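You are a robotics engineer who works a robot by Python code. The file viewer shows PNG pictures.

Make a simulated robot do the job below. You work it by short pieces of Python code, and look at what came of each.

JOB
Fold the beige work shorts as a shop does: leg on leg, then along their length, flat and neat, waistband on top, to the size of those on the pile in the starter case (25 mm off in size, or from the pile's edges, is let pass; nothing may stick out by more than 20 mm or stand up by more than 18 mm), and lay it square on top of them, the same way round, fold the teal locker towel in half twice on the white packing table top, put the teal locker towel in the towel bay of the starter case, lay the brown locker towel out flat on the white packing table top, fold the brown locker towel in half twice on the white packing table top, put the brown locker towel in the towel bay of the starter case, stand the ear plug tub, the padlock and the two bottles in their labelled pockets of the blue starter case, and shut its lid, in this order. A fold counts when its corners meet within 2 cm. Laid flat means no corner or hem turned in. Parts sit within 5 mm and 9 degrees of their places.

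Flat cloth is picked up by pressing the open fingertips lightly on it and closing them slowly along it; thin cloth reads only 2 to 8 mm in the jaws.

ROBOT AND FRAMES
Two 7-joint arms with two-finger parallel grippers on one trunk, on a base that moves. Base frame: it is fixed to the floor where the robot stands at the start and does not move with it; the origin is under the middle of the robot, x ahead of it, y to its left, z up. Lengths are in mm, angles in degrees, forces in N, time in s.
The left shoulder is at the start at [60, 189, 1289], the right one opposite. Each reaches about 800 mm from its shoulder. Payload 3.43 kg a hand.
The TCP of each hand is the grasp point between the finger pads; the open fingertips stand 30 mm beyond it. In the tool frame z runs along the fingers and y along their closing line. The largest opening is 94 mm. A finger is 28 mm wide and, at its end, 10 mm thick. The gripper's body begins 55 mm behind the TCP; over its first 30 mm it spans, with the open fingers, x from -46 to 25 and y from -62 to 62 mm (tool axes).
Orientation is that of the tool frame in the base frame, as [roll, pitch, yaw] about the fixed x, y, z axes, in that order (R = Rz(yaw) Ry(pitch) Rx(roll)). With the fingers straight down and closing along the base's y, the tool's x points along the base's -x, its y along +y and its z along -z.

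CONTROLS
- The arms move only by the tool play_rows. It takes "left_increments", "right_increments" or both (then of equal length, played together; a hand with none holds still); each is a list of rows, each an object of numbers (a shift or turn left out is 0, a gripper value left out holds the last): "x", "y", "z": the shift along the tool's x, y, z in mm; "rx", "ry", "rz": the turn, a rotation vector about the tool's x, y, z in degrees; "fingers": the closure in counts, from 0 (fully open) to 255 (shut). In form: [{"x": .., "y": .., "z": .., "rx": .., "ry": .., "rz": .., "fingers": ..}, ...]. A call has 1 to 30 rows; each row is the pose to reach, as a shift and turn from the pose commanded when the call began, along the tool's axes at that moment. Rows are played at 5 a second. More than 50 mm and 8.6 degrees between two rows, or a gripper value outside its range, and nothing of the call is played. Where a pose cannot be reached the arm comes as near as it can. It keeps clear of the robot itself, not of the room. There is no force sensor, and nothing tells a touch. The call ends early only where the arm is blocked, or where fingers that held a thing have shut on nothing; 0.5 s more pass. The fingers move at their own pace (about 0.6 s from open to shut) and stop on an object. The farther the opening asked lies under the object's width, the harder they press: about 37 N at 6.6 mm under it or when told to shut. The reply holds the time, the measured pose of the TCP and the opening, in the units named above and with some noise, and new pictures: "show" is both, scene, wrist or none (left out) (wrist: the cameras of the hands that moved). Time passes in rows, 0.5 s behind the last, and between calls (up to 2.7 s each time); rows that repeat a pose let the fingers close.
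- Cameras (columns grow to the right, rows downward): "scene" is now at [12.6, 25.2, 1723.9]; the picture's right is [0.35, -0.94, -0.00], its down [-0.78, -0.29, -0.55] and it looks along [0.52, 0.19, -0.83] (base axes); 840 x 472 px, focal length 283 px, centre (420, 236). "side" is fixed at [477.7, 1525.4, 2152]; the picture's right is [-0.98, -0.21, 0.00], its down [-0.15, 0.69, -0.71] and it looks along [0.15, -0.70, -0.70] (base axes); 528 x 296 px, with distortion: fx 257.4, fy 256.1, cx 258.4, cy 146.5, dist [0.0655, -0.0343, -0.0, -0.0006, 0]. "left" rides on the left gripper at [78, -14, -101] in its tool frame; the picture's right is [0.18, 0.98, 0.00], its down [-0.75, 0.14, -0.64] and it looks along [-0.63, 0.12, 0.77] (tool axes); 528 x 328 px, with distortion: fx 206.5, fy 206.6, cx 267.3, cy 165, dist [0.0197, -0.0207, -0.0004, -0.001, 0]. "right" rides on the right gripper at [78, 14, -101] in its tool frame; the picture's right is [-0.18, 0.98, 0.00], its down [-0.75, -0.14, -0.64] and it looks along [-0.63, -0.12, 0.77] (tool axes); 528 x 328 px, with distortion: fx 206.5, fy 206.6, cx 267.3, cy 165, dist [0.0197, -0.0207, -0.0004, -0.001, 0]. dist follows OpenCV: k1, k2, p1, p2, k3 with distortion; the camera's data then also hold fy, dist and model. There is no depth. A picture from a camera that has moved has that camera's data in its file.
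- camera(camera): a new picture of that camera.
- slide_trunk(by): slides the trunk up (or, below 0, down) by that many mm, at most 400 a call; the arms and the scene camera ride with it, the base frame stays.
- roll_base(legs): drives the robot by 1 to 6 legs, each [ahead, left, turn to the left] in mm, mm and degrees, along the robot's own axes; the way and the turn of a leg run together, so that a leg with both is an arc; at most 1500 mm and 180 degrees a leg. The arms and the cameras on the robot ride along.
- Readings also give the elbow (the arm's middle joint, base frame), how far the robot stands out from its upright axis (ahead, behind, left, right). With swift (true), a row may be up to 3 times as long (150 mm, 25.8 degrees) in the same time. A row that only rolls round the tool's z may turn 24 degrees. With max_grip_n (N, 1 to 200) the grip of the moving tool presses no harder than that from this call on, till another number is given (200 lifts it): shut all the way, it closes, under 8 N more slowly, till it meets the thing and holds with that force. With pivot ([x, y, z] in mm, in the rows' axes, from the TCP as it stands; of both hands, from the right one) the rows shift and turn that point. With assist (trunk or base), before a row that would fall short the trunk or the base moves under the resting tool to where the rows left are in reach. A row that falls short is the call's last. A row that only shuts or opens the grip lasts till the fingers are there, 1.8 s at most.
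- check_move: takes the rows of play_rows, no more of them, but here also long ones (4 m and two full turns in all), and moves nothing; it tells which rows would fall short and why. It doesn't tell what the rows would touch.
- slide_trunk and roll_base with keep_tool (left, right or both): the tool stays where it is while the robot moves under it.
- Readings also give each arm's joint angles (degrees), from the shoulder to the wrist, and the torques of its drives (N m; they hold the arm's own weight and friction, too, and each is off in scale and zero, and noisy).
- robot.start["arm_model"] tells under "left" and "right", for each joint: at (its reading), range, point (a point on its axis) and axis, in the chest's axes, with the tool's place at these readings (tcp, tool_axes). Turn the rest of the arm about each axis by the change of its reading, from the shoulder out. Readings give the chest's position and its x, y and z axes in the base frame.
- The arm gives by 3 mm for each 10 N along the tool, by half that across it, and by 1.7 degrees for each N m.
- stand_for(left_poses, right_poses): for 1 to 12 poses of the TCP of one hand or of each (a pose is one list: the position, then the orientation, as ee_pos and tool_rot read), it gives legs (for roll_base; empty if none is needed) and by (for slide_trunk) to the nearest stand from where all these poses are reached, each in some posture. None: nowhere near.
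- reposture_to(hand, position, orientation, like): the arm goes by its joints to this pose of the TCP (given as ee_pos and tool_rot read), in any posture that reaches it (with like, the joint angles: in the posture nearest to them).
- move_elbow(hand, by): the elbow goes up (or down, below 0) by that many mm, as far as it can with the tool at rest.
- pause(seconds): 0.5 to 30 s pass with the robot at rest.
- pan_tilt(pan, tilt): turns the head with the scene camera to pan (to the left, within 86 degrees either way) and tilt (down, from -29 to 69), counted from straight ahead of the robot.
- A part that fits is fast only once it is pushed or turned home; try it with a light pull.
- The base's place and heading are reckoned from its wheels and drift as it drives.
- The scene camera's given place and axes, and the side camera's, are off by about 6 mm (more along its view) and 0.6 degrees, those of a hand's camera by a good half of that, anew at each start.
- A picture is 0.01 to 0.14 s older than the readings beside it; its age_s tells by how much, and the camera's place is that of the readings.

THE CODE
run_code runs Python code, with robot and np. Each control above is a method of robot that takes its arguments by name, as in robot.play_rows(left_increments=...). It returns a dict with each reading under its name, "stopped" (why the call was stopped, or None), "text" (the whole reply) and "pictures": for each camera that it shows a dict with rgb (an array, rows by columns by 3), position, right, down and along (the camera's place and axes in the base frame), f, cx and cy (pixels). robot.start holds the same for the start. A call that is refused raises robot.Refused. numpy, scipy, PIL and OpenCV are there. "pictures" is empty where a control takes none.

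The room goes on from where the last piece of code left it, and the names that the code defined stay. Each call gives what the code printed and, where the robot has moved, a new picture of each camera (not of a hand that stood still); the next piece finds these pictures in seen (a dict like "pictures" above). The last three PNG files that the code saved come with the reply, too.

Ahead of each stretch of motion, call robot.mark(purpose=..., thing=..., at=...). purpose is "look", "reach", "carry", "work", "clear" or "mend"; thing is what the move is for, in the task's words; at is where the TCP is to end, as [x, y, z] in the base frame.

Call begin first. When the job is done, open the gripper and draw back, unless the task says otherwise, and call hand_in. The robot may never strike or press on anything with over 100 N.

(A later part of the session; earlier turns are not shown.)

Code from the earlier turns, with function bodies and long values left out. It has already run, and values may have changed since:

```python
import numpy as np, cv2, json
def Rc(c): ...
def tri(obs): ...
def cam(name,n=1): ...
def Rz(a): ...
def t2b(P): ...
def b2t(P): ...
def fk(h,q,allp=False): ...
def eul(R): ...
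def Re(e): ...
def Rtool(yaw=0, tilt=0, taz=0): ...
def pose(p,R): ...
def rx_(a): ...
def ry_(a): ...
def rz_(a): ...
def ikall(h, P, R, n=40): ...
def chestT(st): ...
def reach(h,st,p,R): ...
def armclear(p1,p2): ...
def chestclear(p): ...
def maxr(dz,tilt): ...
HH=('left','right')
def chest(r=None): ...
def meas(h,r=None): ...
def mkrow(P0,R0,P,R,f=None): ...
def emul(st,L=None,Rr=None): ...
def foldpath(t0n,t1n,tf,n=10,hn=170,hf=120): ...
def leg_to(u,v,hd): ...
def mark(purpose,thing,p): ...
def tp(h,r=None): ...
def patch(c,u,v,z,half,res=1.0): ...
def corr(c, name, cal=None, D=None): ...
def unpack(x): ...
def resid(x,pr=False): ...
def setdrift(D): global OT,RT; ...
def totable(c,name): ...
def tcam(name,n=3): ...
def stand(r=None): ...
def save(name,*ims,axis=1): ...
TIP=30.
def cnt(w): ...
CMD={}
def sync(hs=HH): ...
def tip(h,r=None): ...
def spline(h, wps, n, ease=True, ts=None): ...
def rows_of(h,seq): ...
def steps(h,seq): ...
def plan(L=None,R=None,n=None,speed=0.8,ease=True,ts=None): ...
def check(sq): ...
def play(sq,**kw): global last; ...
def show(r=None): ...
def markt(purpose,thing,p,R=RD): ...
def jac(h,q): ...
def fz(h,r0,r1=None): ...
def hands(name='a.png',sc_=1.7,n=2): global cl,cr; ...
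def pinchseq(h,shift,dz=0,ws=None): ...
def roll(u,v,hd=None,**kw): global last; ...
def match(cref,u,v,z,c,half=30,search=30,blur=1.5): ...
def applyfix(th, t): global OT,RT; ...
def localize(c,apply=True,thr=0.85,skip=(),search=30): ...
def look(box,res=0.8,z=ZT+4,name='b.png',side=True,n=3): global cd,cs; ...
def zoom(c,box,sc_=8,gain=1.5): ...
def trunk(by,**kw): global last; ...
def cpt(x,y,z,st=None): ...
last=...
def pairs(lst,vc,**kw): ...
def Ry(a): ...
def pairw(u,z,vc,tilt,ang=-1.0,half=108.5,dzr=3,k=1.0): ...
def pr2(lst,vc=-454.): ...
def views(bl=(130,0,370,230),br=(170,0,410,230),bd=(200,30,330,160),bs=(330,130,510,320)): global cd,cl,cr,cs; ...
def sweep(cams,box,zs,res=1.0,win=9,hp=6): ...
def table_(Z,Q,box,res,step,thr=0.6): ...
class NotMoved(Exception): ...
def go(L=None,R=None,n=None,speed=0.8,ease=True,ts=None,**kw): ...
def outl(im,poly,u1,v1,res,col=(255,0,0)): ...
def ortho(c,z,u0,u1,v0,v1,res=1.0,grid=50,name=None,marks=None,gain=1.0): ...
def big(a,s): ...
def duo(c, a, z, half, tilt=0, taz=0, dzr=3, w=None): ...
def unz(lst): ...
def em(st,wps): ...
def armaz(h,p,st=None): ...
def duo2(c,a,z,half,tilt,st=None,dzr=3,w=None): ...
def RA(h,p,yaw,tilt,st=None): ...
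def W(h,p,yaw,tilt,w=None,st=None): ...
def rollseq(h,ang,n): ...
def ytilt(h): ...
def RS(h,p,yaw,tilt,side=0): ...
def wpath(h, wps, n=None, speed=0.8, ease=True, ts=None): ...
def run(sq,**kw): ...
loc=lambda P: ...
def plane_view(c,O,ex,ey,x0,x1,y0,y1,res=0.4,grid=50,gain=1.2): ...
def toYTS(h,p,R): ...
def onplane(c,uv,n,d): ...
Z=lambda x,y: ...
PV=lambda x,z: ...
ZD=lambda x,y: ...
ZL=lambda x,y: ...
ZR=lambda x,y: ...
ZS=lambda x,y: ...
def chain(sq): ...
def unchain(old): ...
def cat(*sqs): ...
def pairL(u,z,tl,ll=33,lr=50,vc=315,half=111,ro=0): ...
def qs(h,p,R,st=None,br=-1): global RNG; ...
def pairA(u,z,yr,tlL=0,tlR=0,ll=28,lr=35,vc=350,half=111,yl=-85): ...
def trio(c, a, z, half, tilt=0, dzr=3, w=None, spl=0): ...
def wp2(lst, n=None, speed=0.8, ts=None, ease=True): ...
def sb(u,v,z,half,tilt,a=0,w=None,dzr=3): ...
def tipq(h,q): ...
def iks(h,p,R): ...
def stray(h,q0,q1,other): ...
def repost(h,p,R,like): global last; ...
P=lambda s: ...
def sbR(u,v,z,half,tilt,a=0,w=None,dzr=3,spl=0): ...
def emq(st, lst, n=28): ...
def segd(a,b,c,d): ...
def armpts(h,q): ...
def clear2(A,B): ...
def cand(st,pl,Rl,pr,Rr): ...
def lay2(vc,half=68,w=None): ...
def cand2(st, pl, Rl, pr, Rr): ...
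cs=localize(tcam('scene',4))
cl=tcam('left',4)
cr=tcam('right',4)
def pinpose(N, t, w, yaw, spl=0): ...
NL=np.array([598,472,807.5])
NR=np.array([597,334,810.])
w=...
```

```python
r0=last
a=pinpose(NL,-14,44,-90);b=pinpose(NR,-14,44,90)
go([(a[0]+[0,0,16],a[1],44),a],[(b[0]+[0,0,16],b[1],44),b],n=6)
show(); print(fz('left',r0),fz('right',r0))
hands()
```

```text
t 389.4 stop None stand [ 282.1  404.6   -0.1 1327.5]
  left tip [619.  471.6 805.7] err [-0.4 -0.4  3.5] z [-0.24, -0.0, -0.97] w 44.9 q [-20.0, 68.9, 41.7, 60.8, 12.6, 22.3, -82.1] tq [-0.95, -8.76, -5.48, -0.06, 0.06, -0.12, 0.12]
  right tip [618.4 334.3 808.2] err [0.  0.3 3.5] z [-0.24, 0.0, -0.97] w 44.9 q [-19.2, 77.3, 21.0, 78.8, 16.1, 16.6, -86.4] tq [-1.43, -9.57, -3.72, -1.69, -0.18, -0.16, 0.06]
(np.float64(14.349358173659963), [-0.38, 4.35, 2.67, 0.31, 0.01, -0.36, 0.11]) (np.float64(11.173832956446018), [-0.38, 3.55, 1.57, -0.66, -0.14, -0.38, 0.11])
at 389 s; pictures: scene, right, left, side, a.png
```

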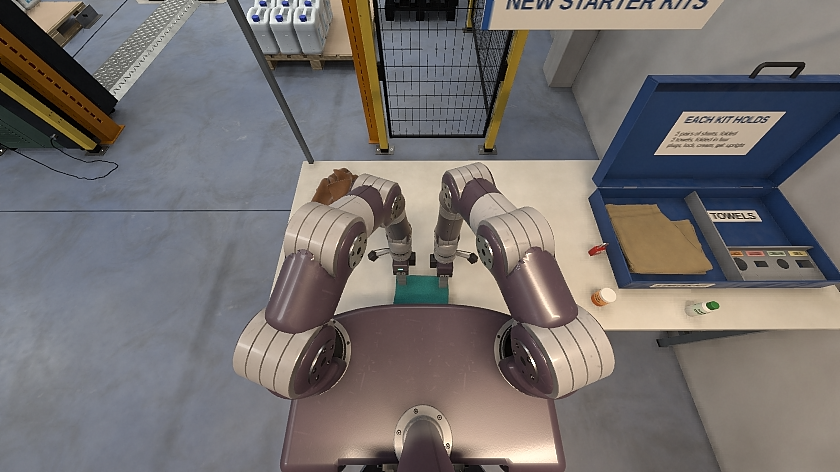

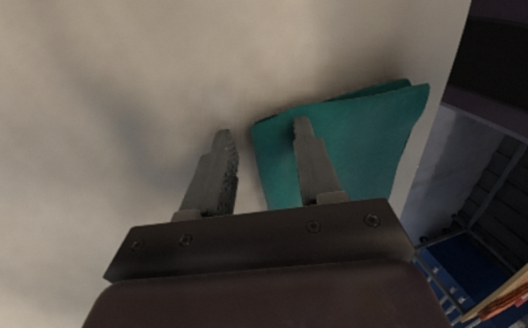

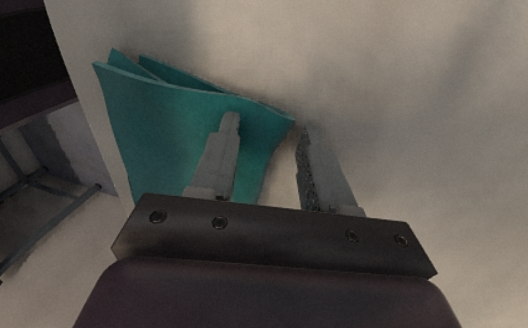

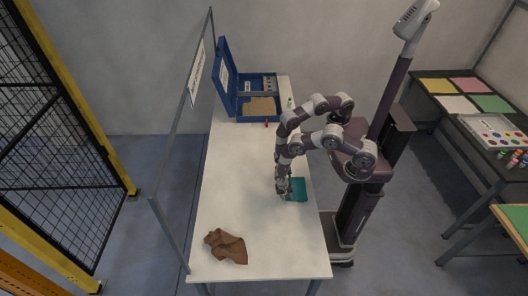

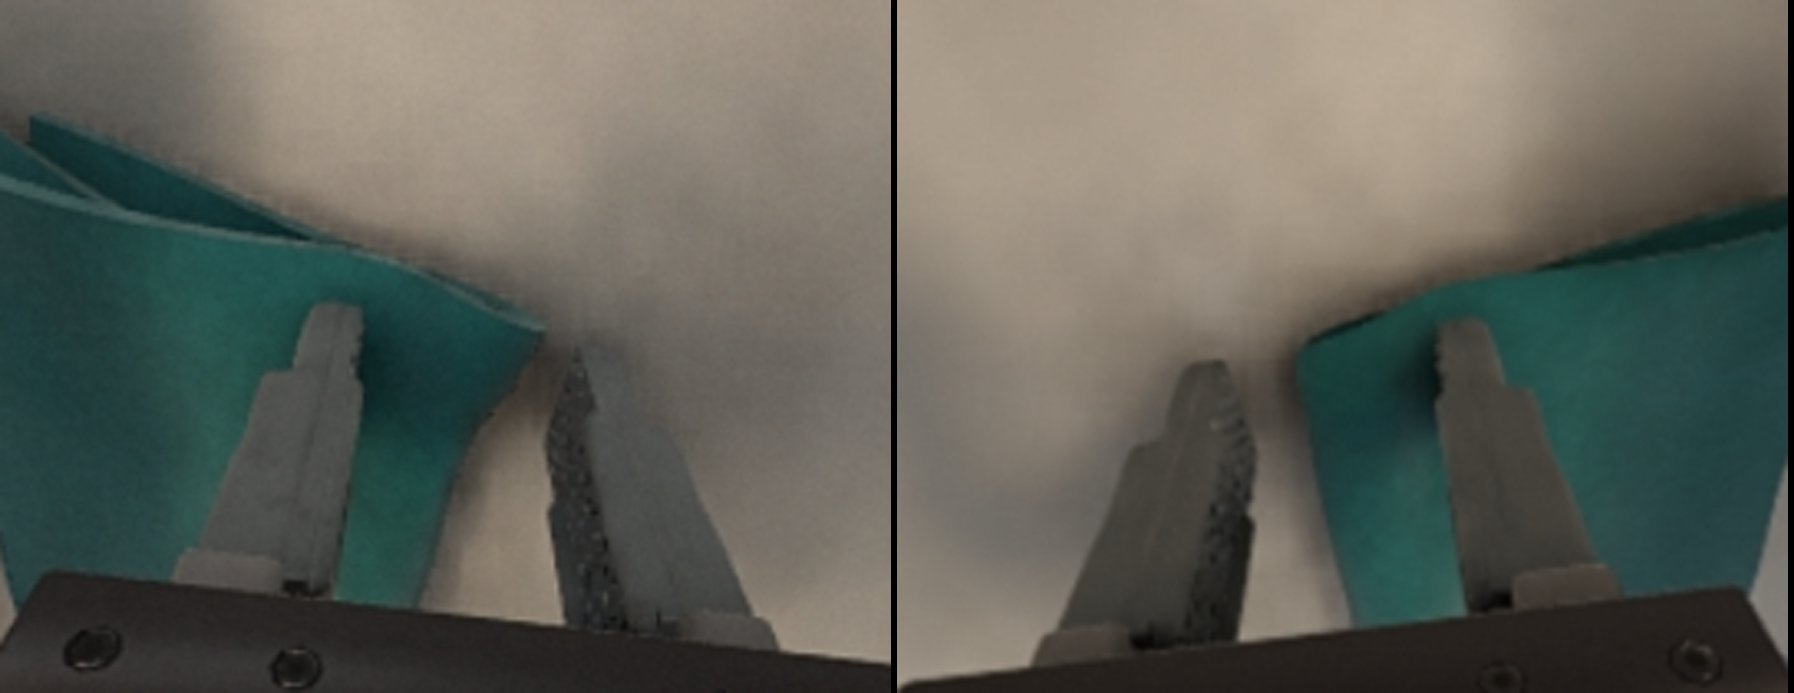

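```python
prof=[(-14,39),(-13,34),(-12,29),(-10.5,24),(-9,19),(-8,14),(-7,11),(-7,11),(-7,11)]
def scoop(NL,NR,prof,shut=2):
    sq={'left':[pinpose(NL,t,w,-90) for t,w in prof],'right':[pinpose(NR,t,w,90) for t,w in prof]}
    for h in HH:
        for i in range(1,shut+1): sq[h][-i]=(sq[h][-i][0],sq[h][-i][1],0)
    return sq
sq=scoop(NL+[0,0,0.5],NR+[0,0,0.5],prof,3)
run(sq); show(); print(fz('left',r0),fz('right',r0))
hands()
save('c.png',ortho(cl,800,470,650,420,530,0.2,10,gain=1.5),ortho(cr,800,470,650,280,390,0.2,10,gain=1.5)); print(cl['position'],cr['position'])
```

```text
t 391.3 stop None stand [ 282.1  404.6   -0.1 1327. ]
  left tip [605.5 470.5 811.3] err [ 2.  -1.5  4. ] z [-0.13, -0.0, -0.99] w 8.8 q [-22.6, 61.1, 50.1, 66.4, 17.9, 9.4, -85.6] tq [-0.25, -7.53, -4.33, 0.73, -0.01, 0.14, 0.03]
  right tip [604.2 334.2 813.9] err [1.7 0.2 4.1] z [-0.12, 0.0, -0.99] w 11.6 q [-21.6, 66.6, 37.0, 78.6, 32.7, 5.1, -100.8] tq [-1.11, -8.09, -2.09, -0.64, -0.12, 0.41, -0.11]
(np.float64(20.033550486385305), [0.32, 5.58, 3.82, 1.1, -0.06, -0.1, 0.02]) (np.float64(18.036195085555494), [-0.06, 5.03, 3.2, 0.39, -0.08, 0.19, -0.06])
[607.  547.7 944.6] [604.4 256.7 944.8]
at 391 s; pictures: scene, right, left, side, a.png, c.png
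```

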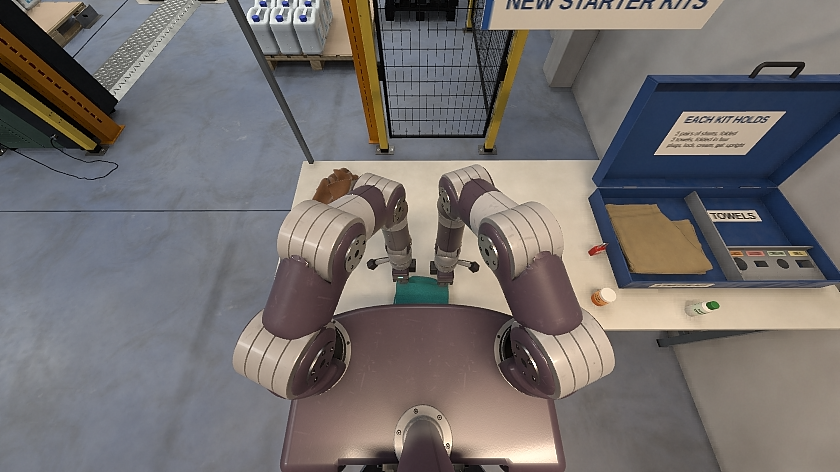

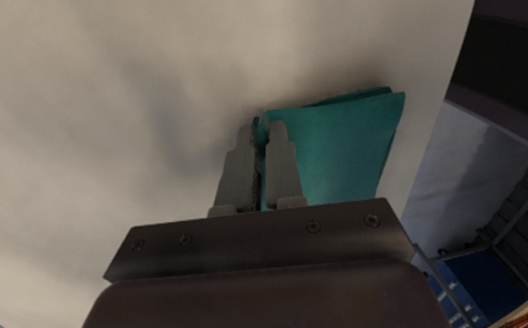

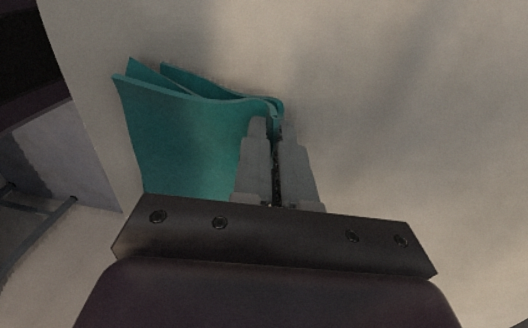

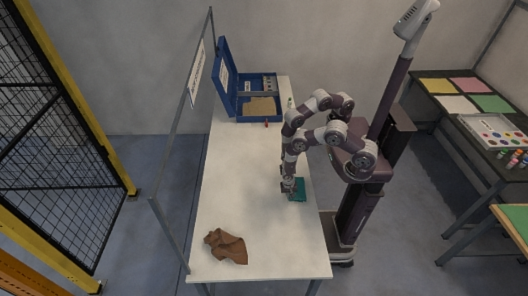

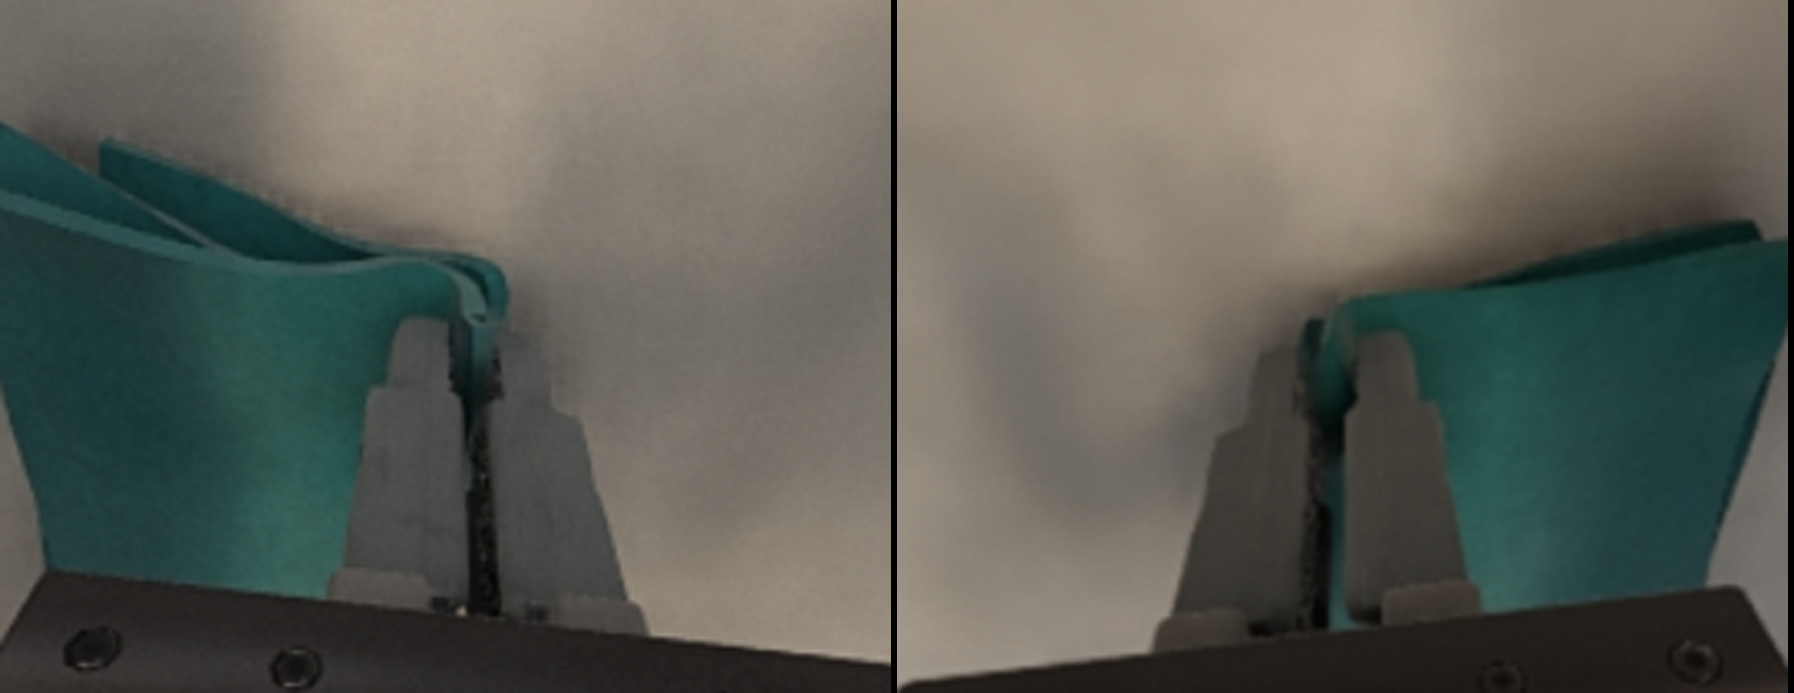

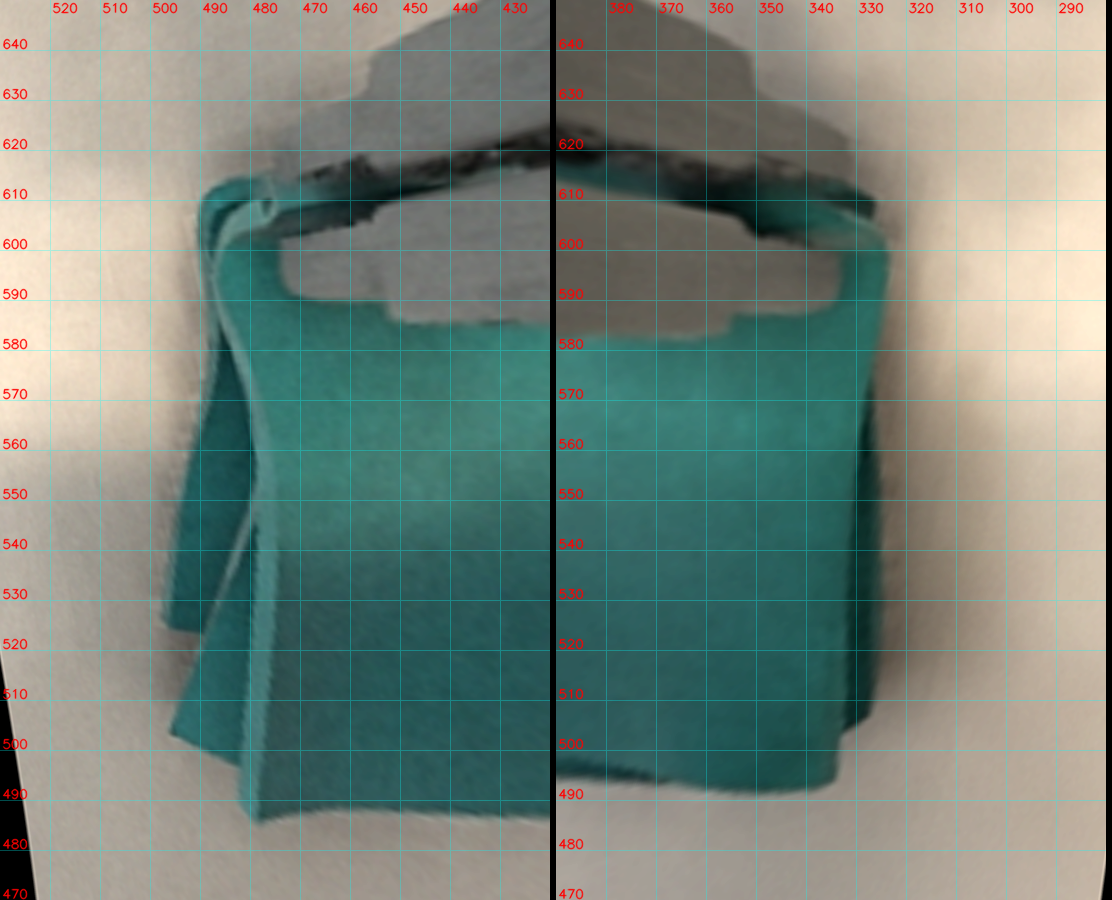

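```python
def pairpose(u,z,t,w=None,vl=472,vr=334,dzr=3): return (np.array([u,vl,z],float),Ry(-t)@Rtool(-90),w),(np.array([u-1,vr,z+dzr],float),Ry(-t)@Rtool(90),w)
go(*unz([pairpose(605,817,-12),pairpose(609,818,-32)]),speed=0.5)
show()
hands()
save('c.png',ortho(cl,800,470,650,420,530,0.2,10,gain=1.5),ortho(cr,800,470,650,280,390,0.2,10,gain=1.5)); print(cl['position'],cr['position'])
CL3,CR3=cl,cr
```

```text
t 393.4 stop None stand [ 282.1  404.6   -0.1 1326.6]
  left tip [609.3 471.3 818.4] err [ 0.3 -0.7  0.4] z [-0.53, 0.0, -0.85] w 6.5 q [-17.5, 80.6, 29.9, 51.1, 11.8, 49.6, -82.6] tq [0.48, -13.15, -8.52, -1.09, -0.07, 0.59, 0.13]
  right tip [607.3 333.9 821.7] err [-0.7 -0.1  0.7] z [-0.53, 0.0, -0.85] w 9.5 q [-16.6, 86.5, 12.5, 67.2, 12.4, 45.0, -84.3] tq [-0.33, -13.79, -5.38, -1.95, -0.28, 0.66, -0.02]
[665.8 548.2 938.8] [662.5 256.7 940.3]
at 393 s; pictures: scene, right, left, side, a.png, c.png
```

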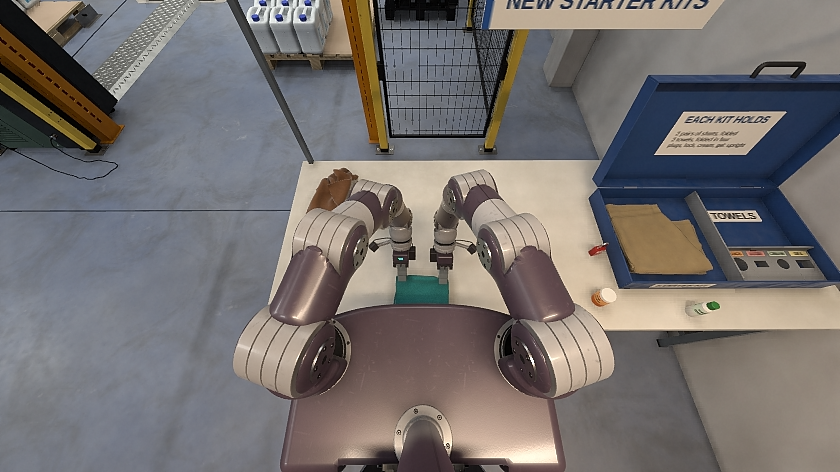

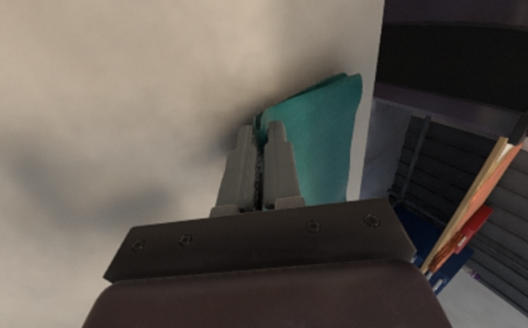

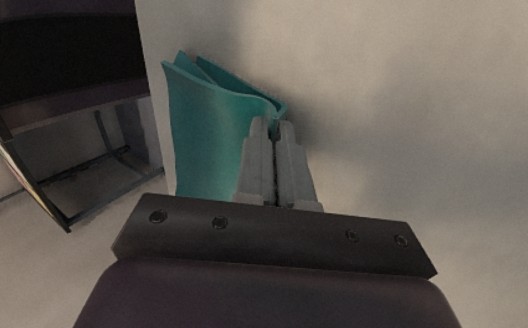

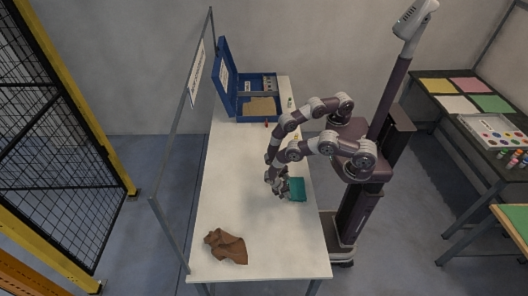

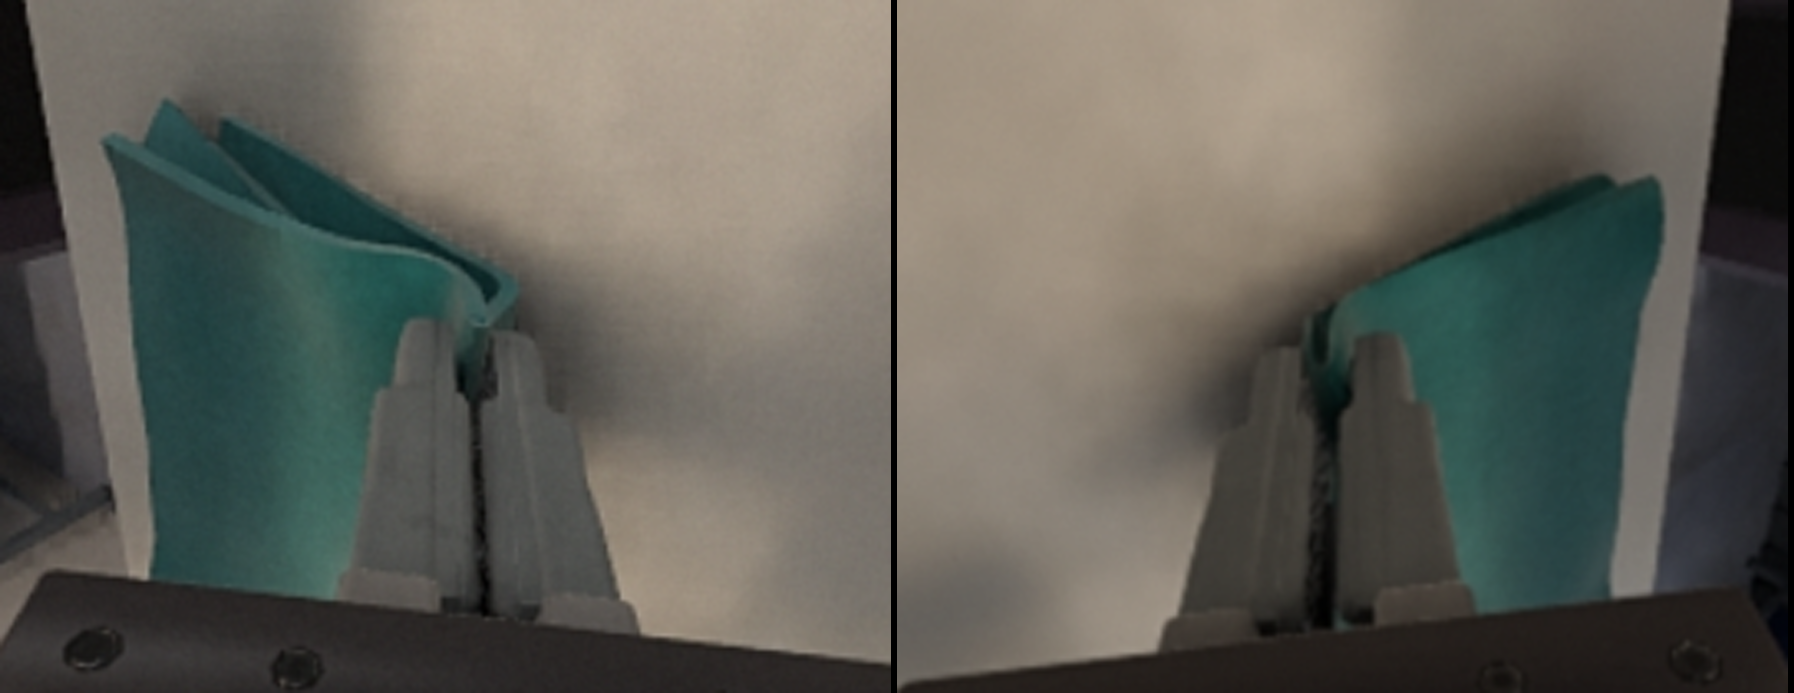

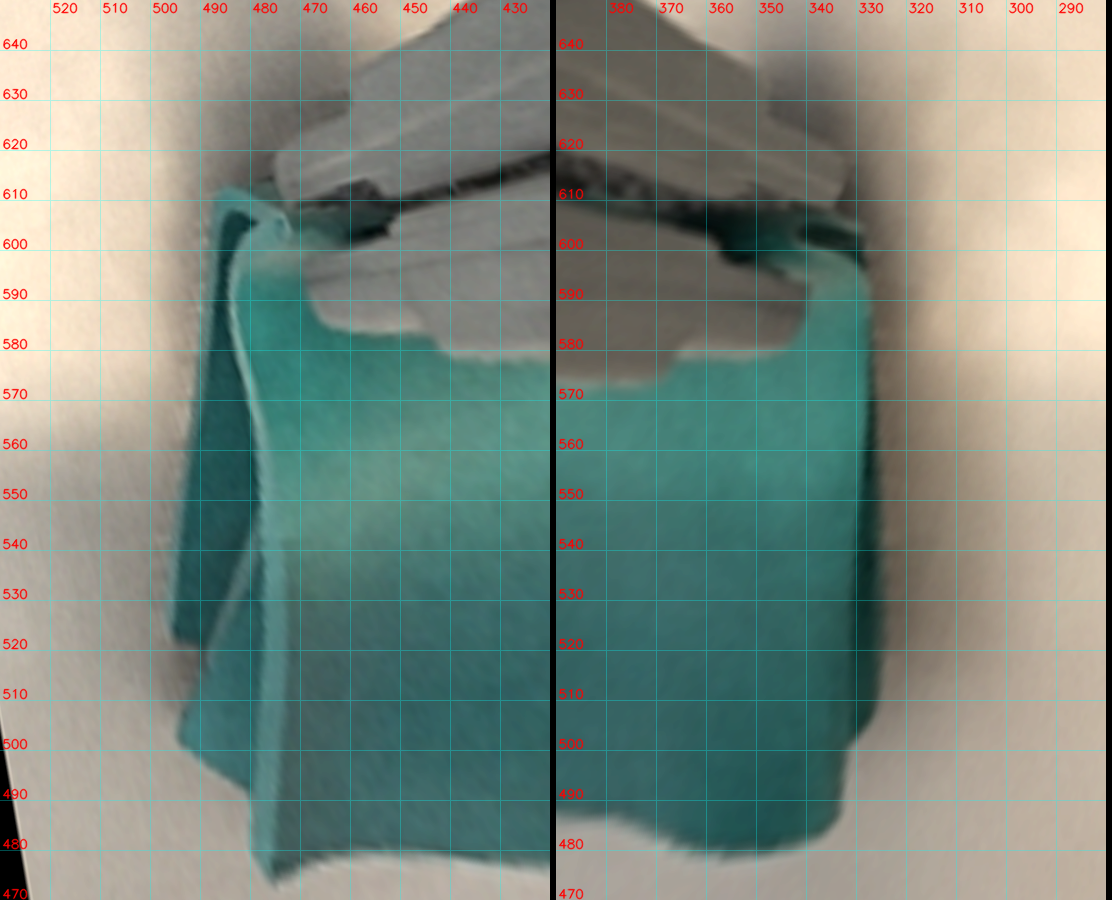

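```python
go(*unz([pairpose(632,826,-30)]),n=5)
show()
hands()
save('c.png',ortho(cl,800,490,670,420,530,0.2,10,gain=1.5),ortho(cr,800,490,670,280,390,0.2,10,gain=1.5)); print(cl['position'],cr['position'])
CL4,CR4=cl,cr
cs=tcam('scene',5); save('b.png',ortho(cs,808,490,680,290,520,0.25,10,gain=1.3))
```

```text
t 394.9 stop None stand [ 282.1  404.6   -0.1 1326.6]
  left tip [632.1 471.5 826.3] err [ 0.1 -0.5  0.3] z [-0.5, -0.0, -0.87] w 6.5 q [-16.7, 80.4, 28.2, 49.8, 10.8, 51.0, -82.5] tq [-0.62, -15.05, -8.52, -1.04, 0.0, 0.46, 0.1]
  right tip [630.8 334.7 828.9] err [-0.2  0.7 -0.1] z [-0.5, -0.0, -0.87] w 9.2 q [-16.1, 86.2, 11.2, 65.5, 10.9, 46.3, -83.5] tq [-0.95, -15.28, -5.72, -2.45, -0.24, 0.76, 0.04]
[685.1 548.4 948.4] [682.5 257.5 949.1]
at 395 s; pictures: scene, right, left, side, a.png, c.png, b.png
```

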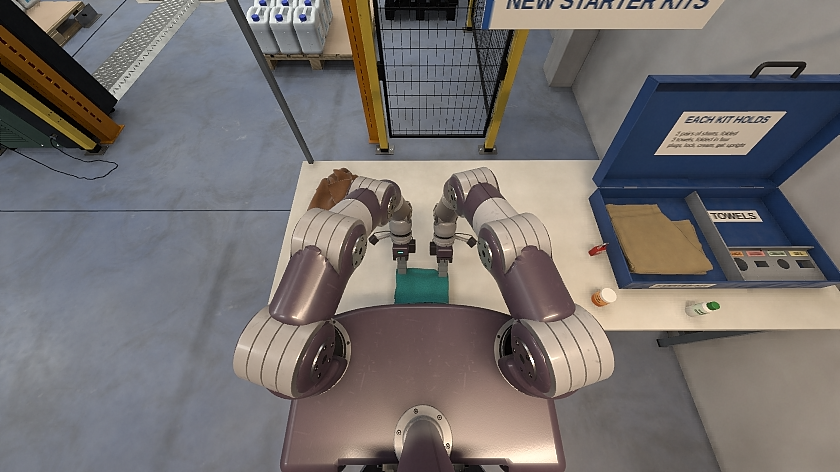

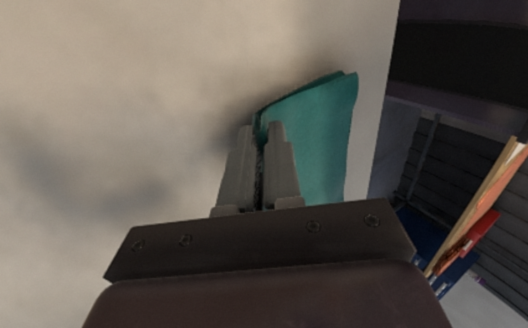

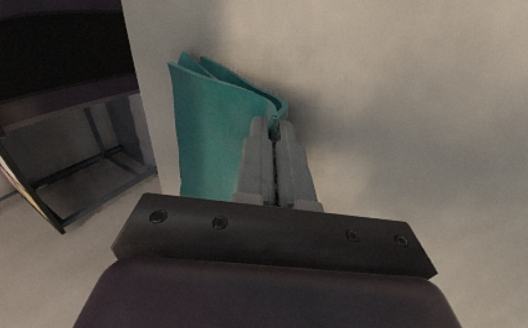

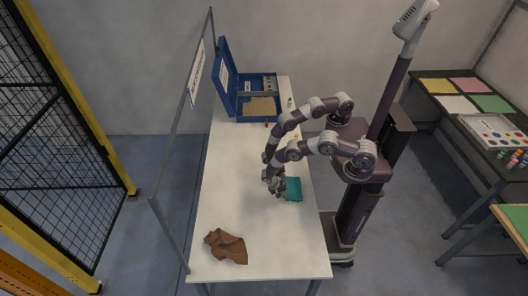

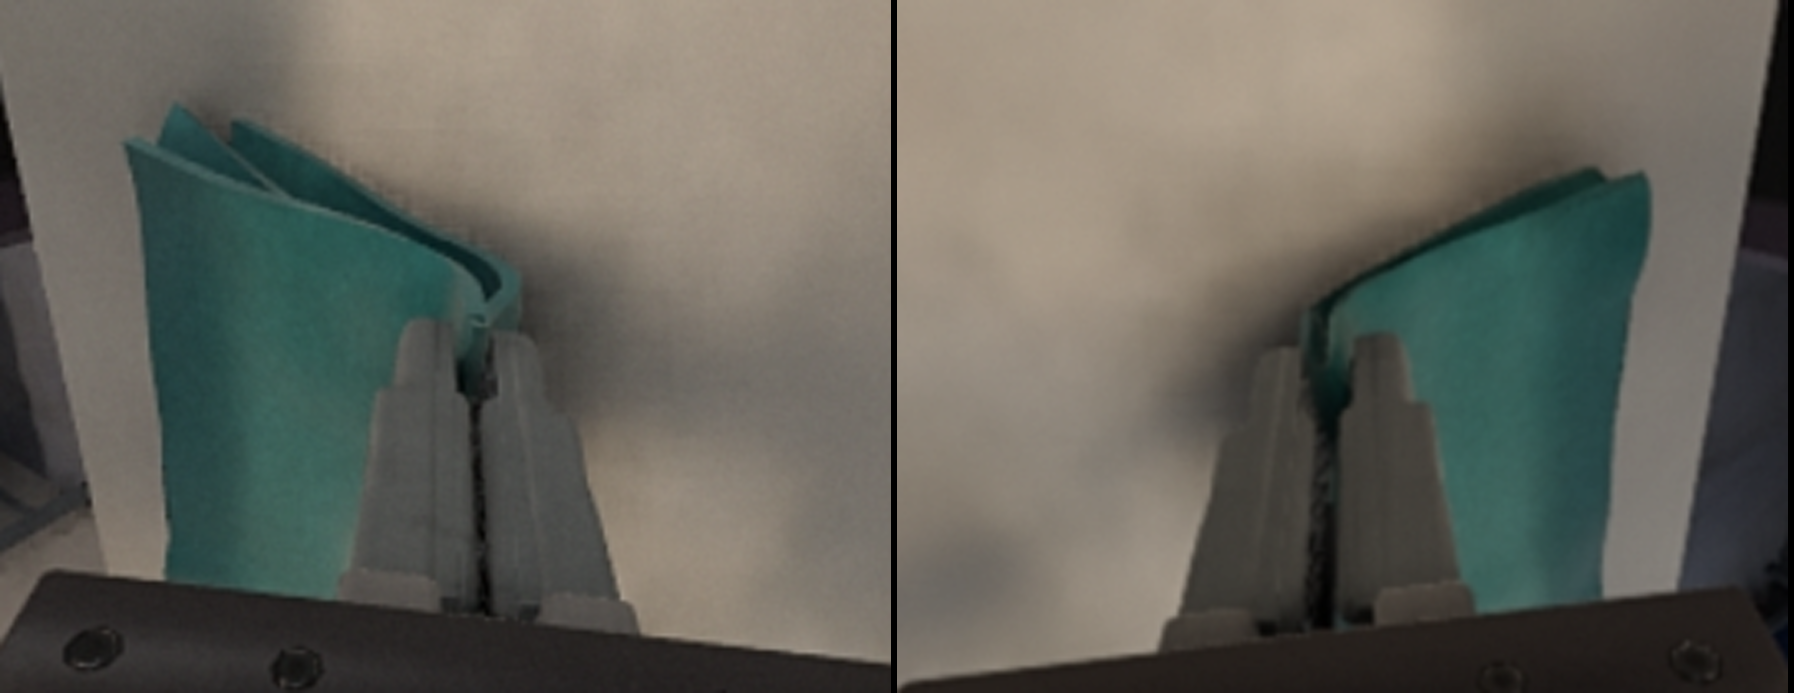

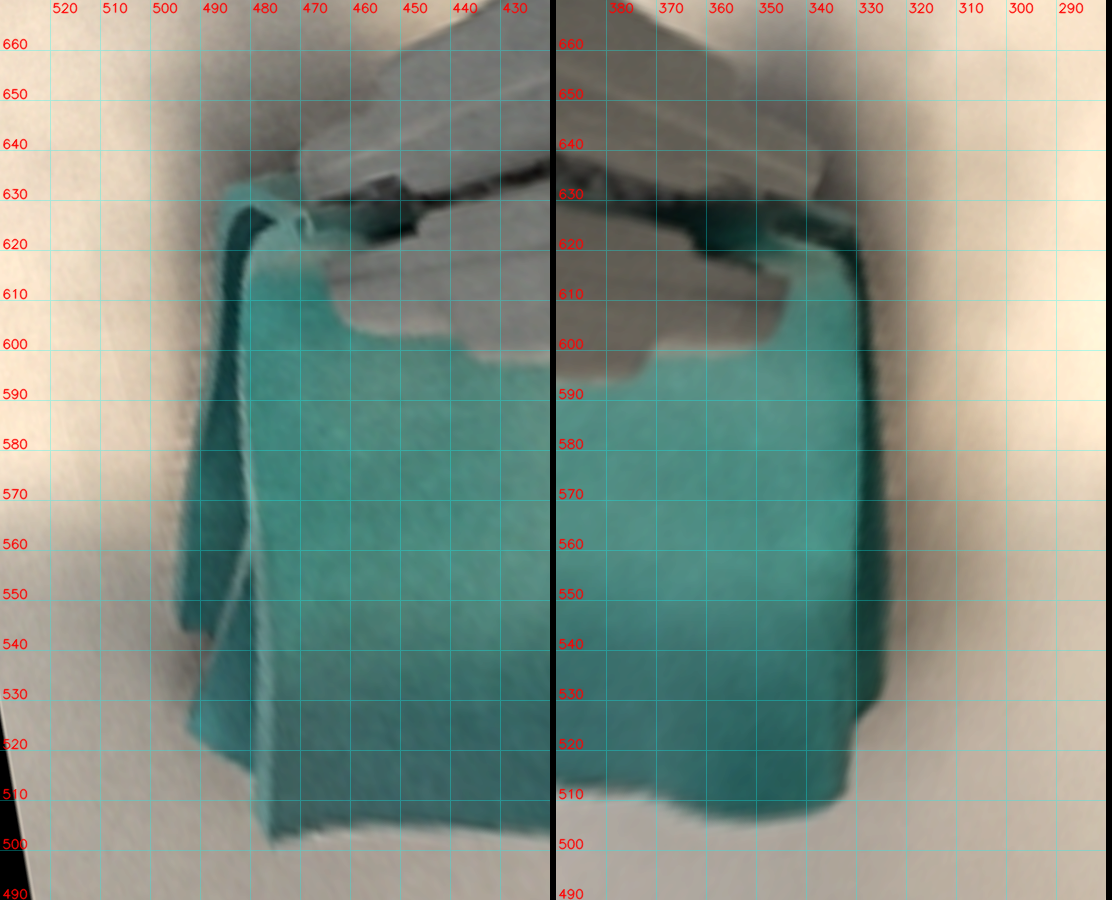

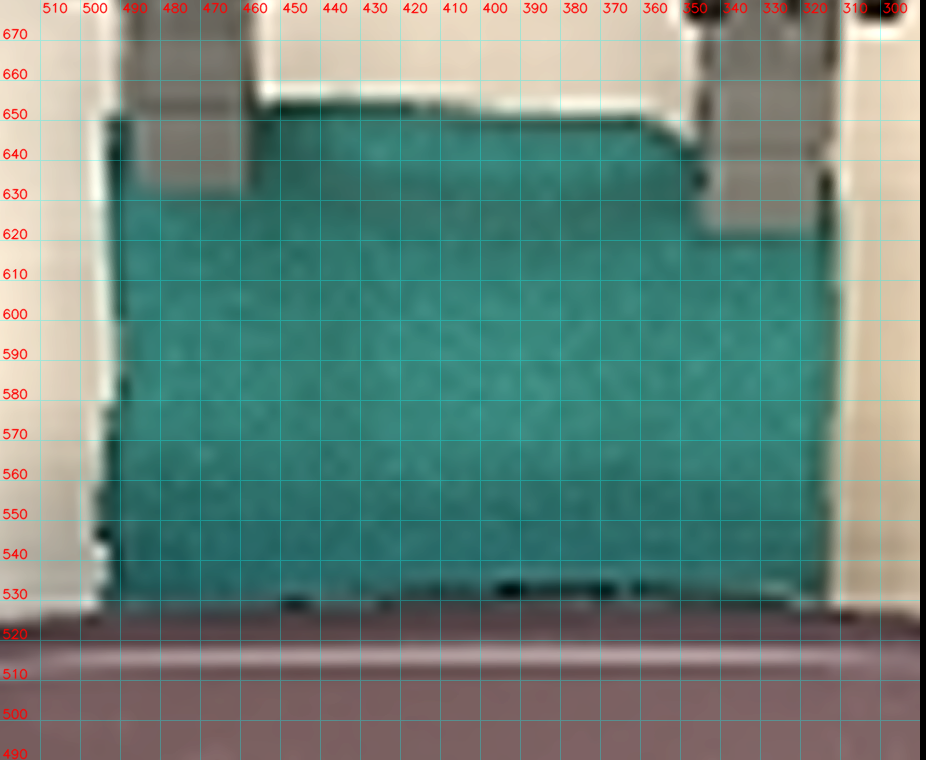

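```python
roll(408,404,0,keep_tool='both'); print(last['text'][-30:]); show()
uL=CMD['left'][0][0]; vl=CMD['left'][0][1]; vr=CMD['right'][0][1]; du=CMD['right'][0][0]-uL
for t in (-45,-48,-50):
    w=pairpose(uL+6,824,t,None,vl,vr); print(t,cand(stand(),w[0][0],w[0][1],w[1][0],w[1][1]))
```

```text
]
head pan, tilt: [-0.1, 62.1]
t 397.9 stop None stand [ 405.   405.6    0.1 1325.8]
  left tip [632.9 473.  826.4] err [0. 0. 0.] z [-0.5, -0.0, -0.87] w 6.5 q [-23.4, 64.8, 47.2, 68.7, 23.8, 29.3, -90.7] tq [-0.04, -10.94, -6.8, 0.62, 0.04, 0.57, 0.03]
  right tip [631.9 334.6 829.2] err [0. 0. 0.] z [-0.5, -0.0, -0.87] w 9.2 q [-22.5, 76.2, 22.1, 89.2, 29.1, 22.9, -97.4] tq [-0.94, -11.74, -3.84, -0.3, -0.17, 0.61, -0.03]
-45 ([-20.0, 82.0, 33.0, 56.0, 17.0, 53.0, -86.0], [-19.0, 85.0, 24.0, 66.0, 17.0, 51.0, -87.0], np.int64(138))
-48 ([-19.0, 82.0, 41.0, 44.0, -164.0, -61.0, 95.0], [-19.0, 90.0, 15.0, 67.0, 17.0, 54.0, -87.0], np.int64(138))
-50 ([-19.0, 88.0, 29.0, 52.0, -164.0, -62.0, 94.0], [-18.0, 90.0, 19.0, 61.0, -164.0, -59.0, 93.0], np.int64(138))
at 398 s; pictures: scene, side
```

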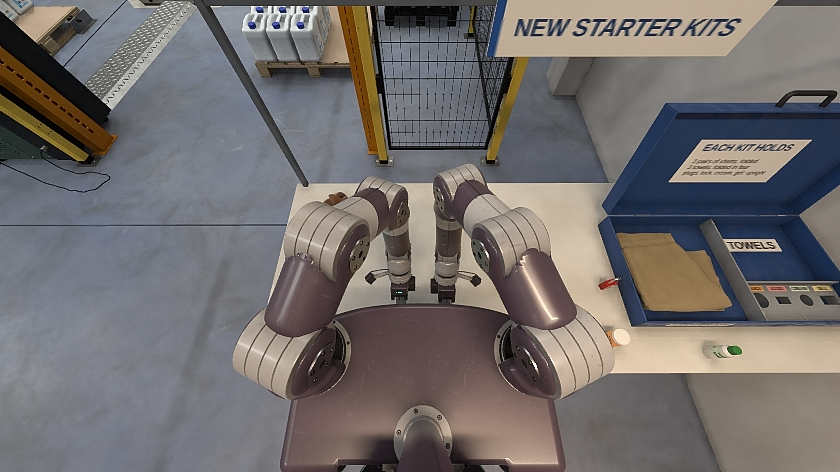

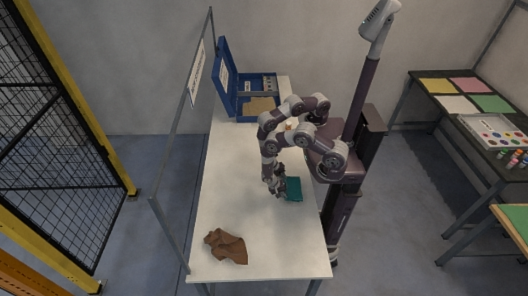

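```python
go(*unz([pairpose(uL+6,825,-45,None,vl,vr)]),n=5)
show()
hands()
save('c.png',ortho(cl,800,480,670,420,530,0.2,10,gain=1.5),ortho(cr,800,480,670,280,390,0.2,10,gain=1.5)); print(cl['position'],cr['position'])
CL5,CR5=cl,cr
```

```text
t 399.2 stop None stand [ 404.8  405.8    0.1 1325.8]
  left tip [639.4 472.9 825.5] err [ 0.5 -0.1  0.5] z [-0.71, 0.0, -0.71] w 5.8 q [-20.0, 80.2, 34.8, 56.3, 17.3, 53.2, -86.2] tq [-0.5, -12.41, -6.36, 0.23, -0.2, 0.78, 0.07]
  right tip [638.4 334.2 828. ] err [ 0.5 -0.3  0. ] z [-0.71, -0.0, -0.71] w 9.2 q [-19.0, 88.6, 13.1, 75.2, 18.1, 47.7, -88.6] tq [-0.46, -13.25, -4.22, -0.89, -0.25, 0.92, -0.06]
[721.9 549.4 929.9] [719.7 257.3 930.3]
at 399 s; pictures: scene, right, left, side, a.png, c.png
```

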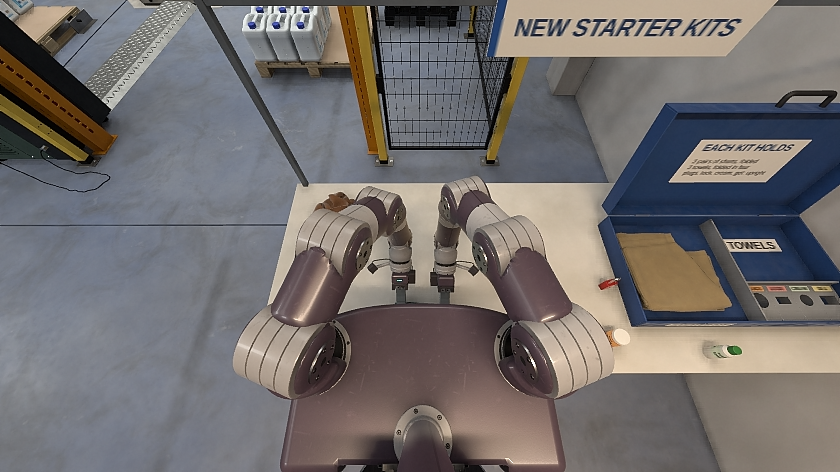

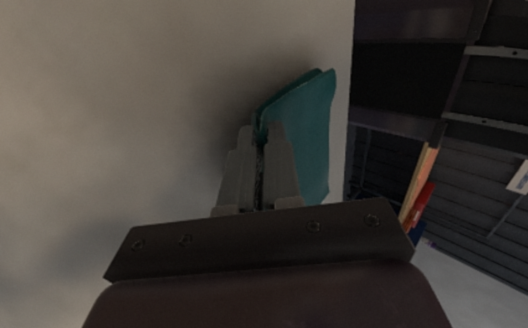

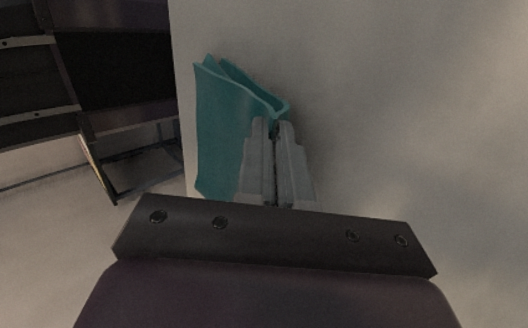

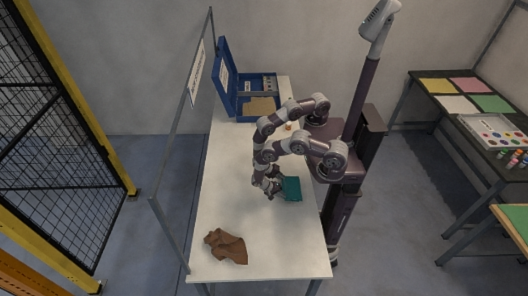

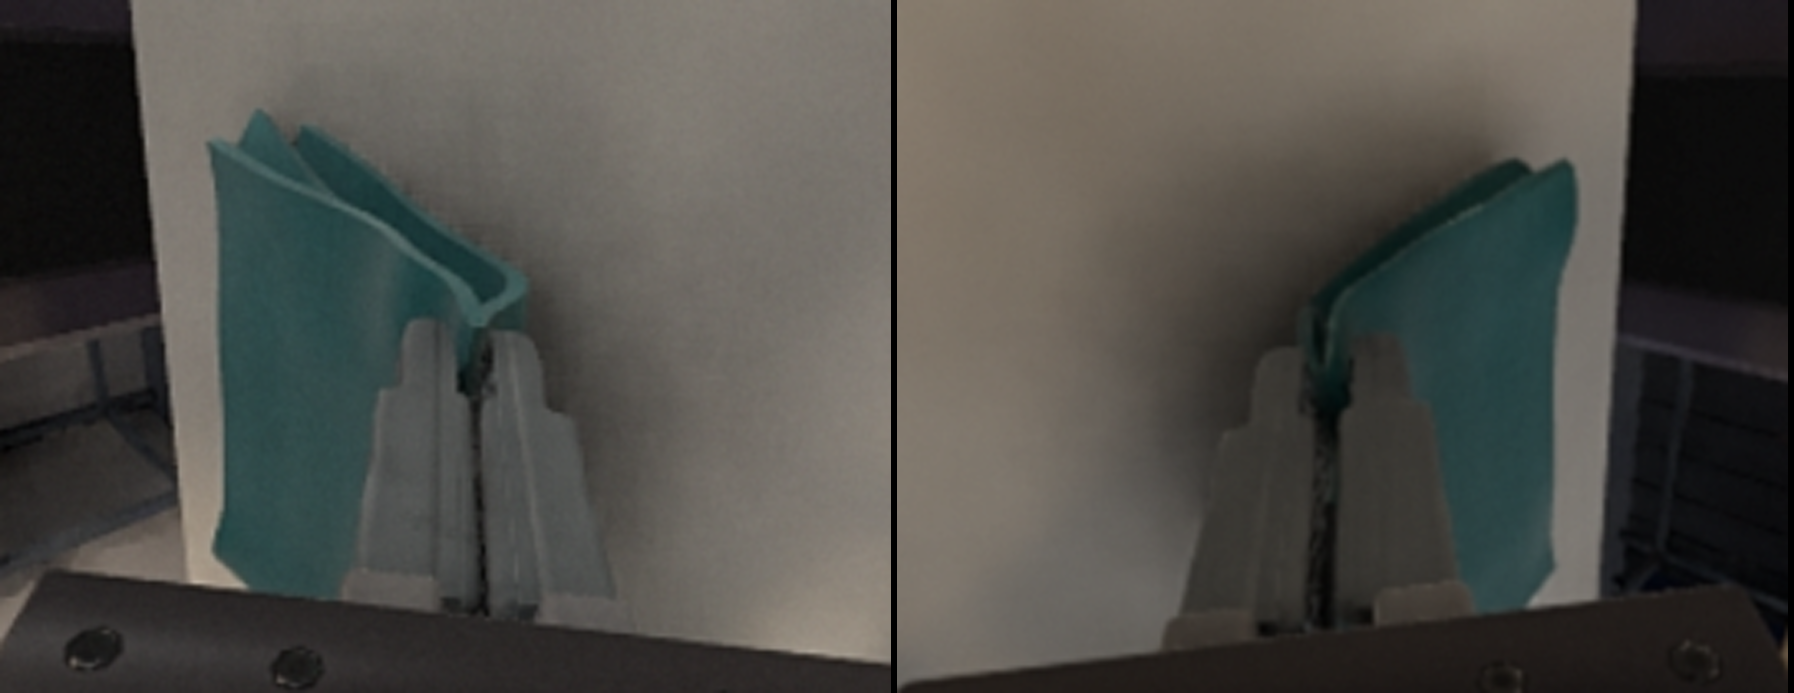

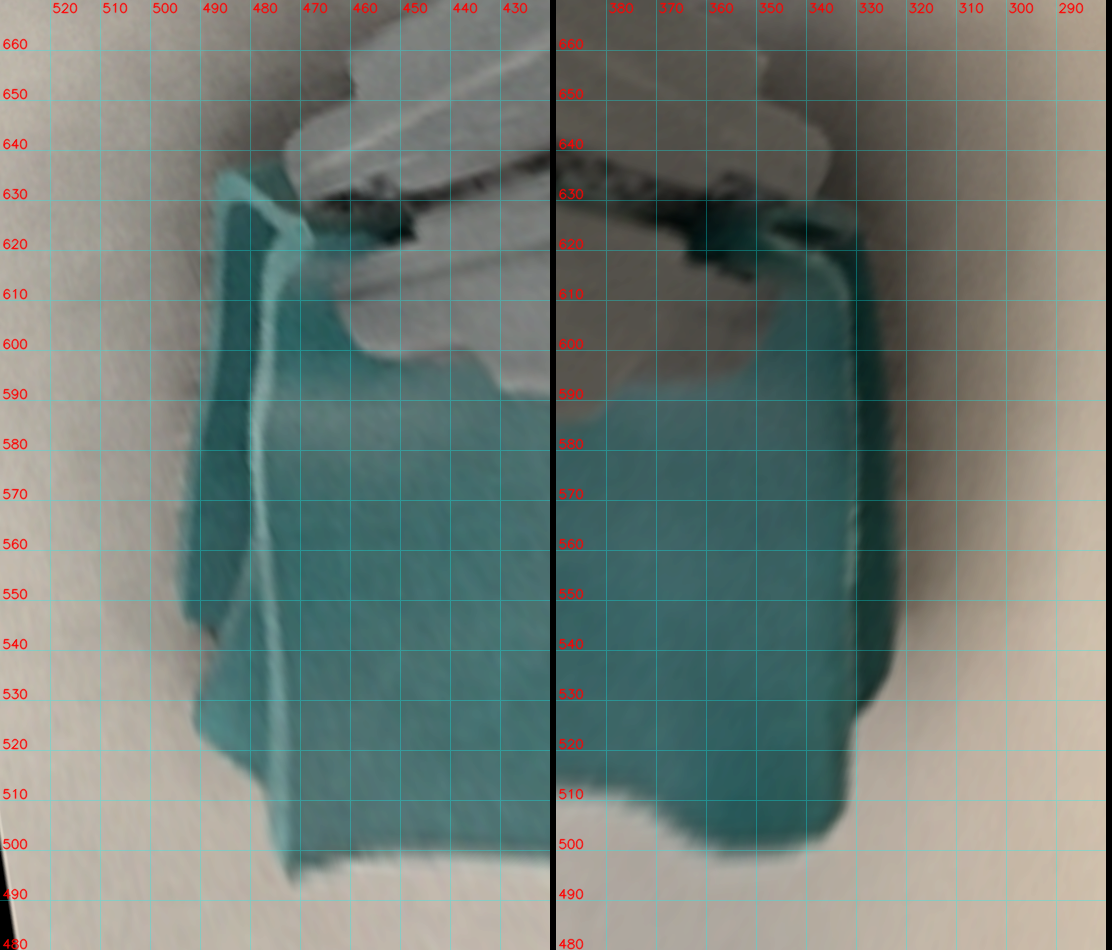

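```python
go(*unz([pairpose(uL+13,821,-44,None,vl,vr),pairpose(uL+19,811,-44,None,vl,vr,dzr=4)]),n=6)
show()
hands()
save('c.png',ortho(cl,800,480,670,420,530,0.2,10,gain=1.5),ortho(cr,800,480,670,280,390,0.2,10,gain=1.5)); print(cl['position'],cr['position'])
CL6,CR6=cl,cr
```

```text
t 400.9 stop None stand [ 404.8  405.8    0.1 1322.8]
  left tip [652.2 472.3 811.7] err [ 0.3 -0.7  0.7] z [-0.7, -0.0, -0.72] w 5.8 q [-19.4, 84.5, 29.9, 55.2, 16.6, 54.0, -85.8] tq [-0.07, -11.92, -6.15, -0.17, -0.19, 0.17, 0.1]
  right tip [650.9 334.7 815.5] err [-0.   0.1  0.5] z [-0.69, 0.0, -0.72] w 9.2 q [-18.5, 91.0, 11.8, 71.7, 17.1, 49.2, -87.8] tq [-0.56, -12.89, -4.26, -1.04, -0.31, 0.54, 0.1]
[733.5 549.1 917.4] [730.4 257.6 919. ]
at 401 s; pictures: scene, right, left, side, a.png, c.png
```

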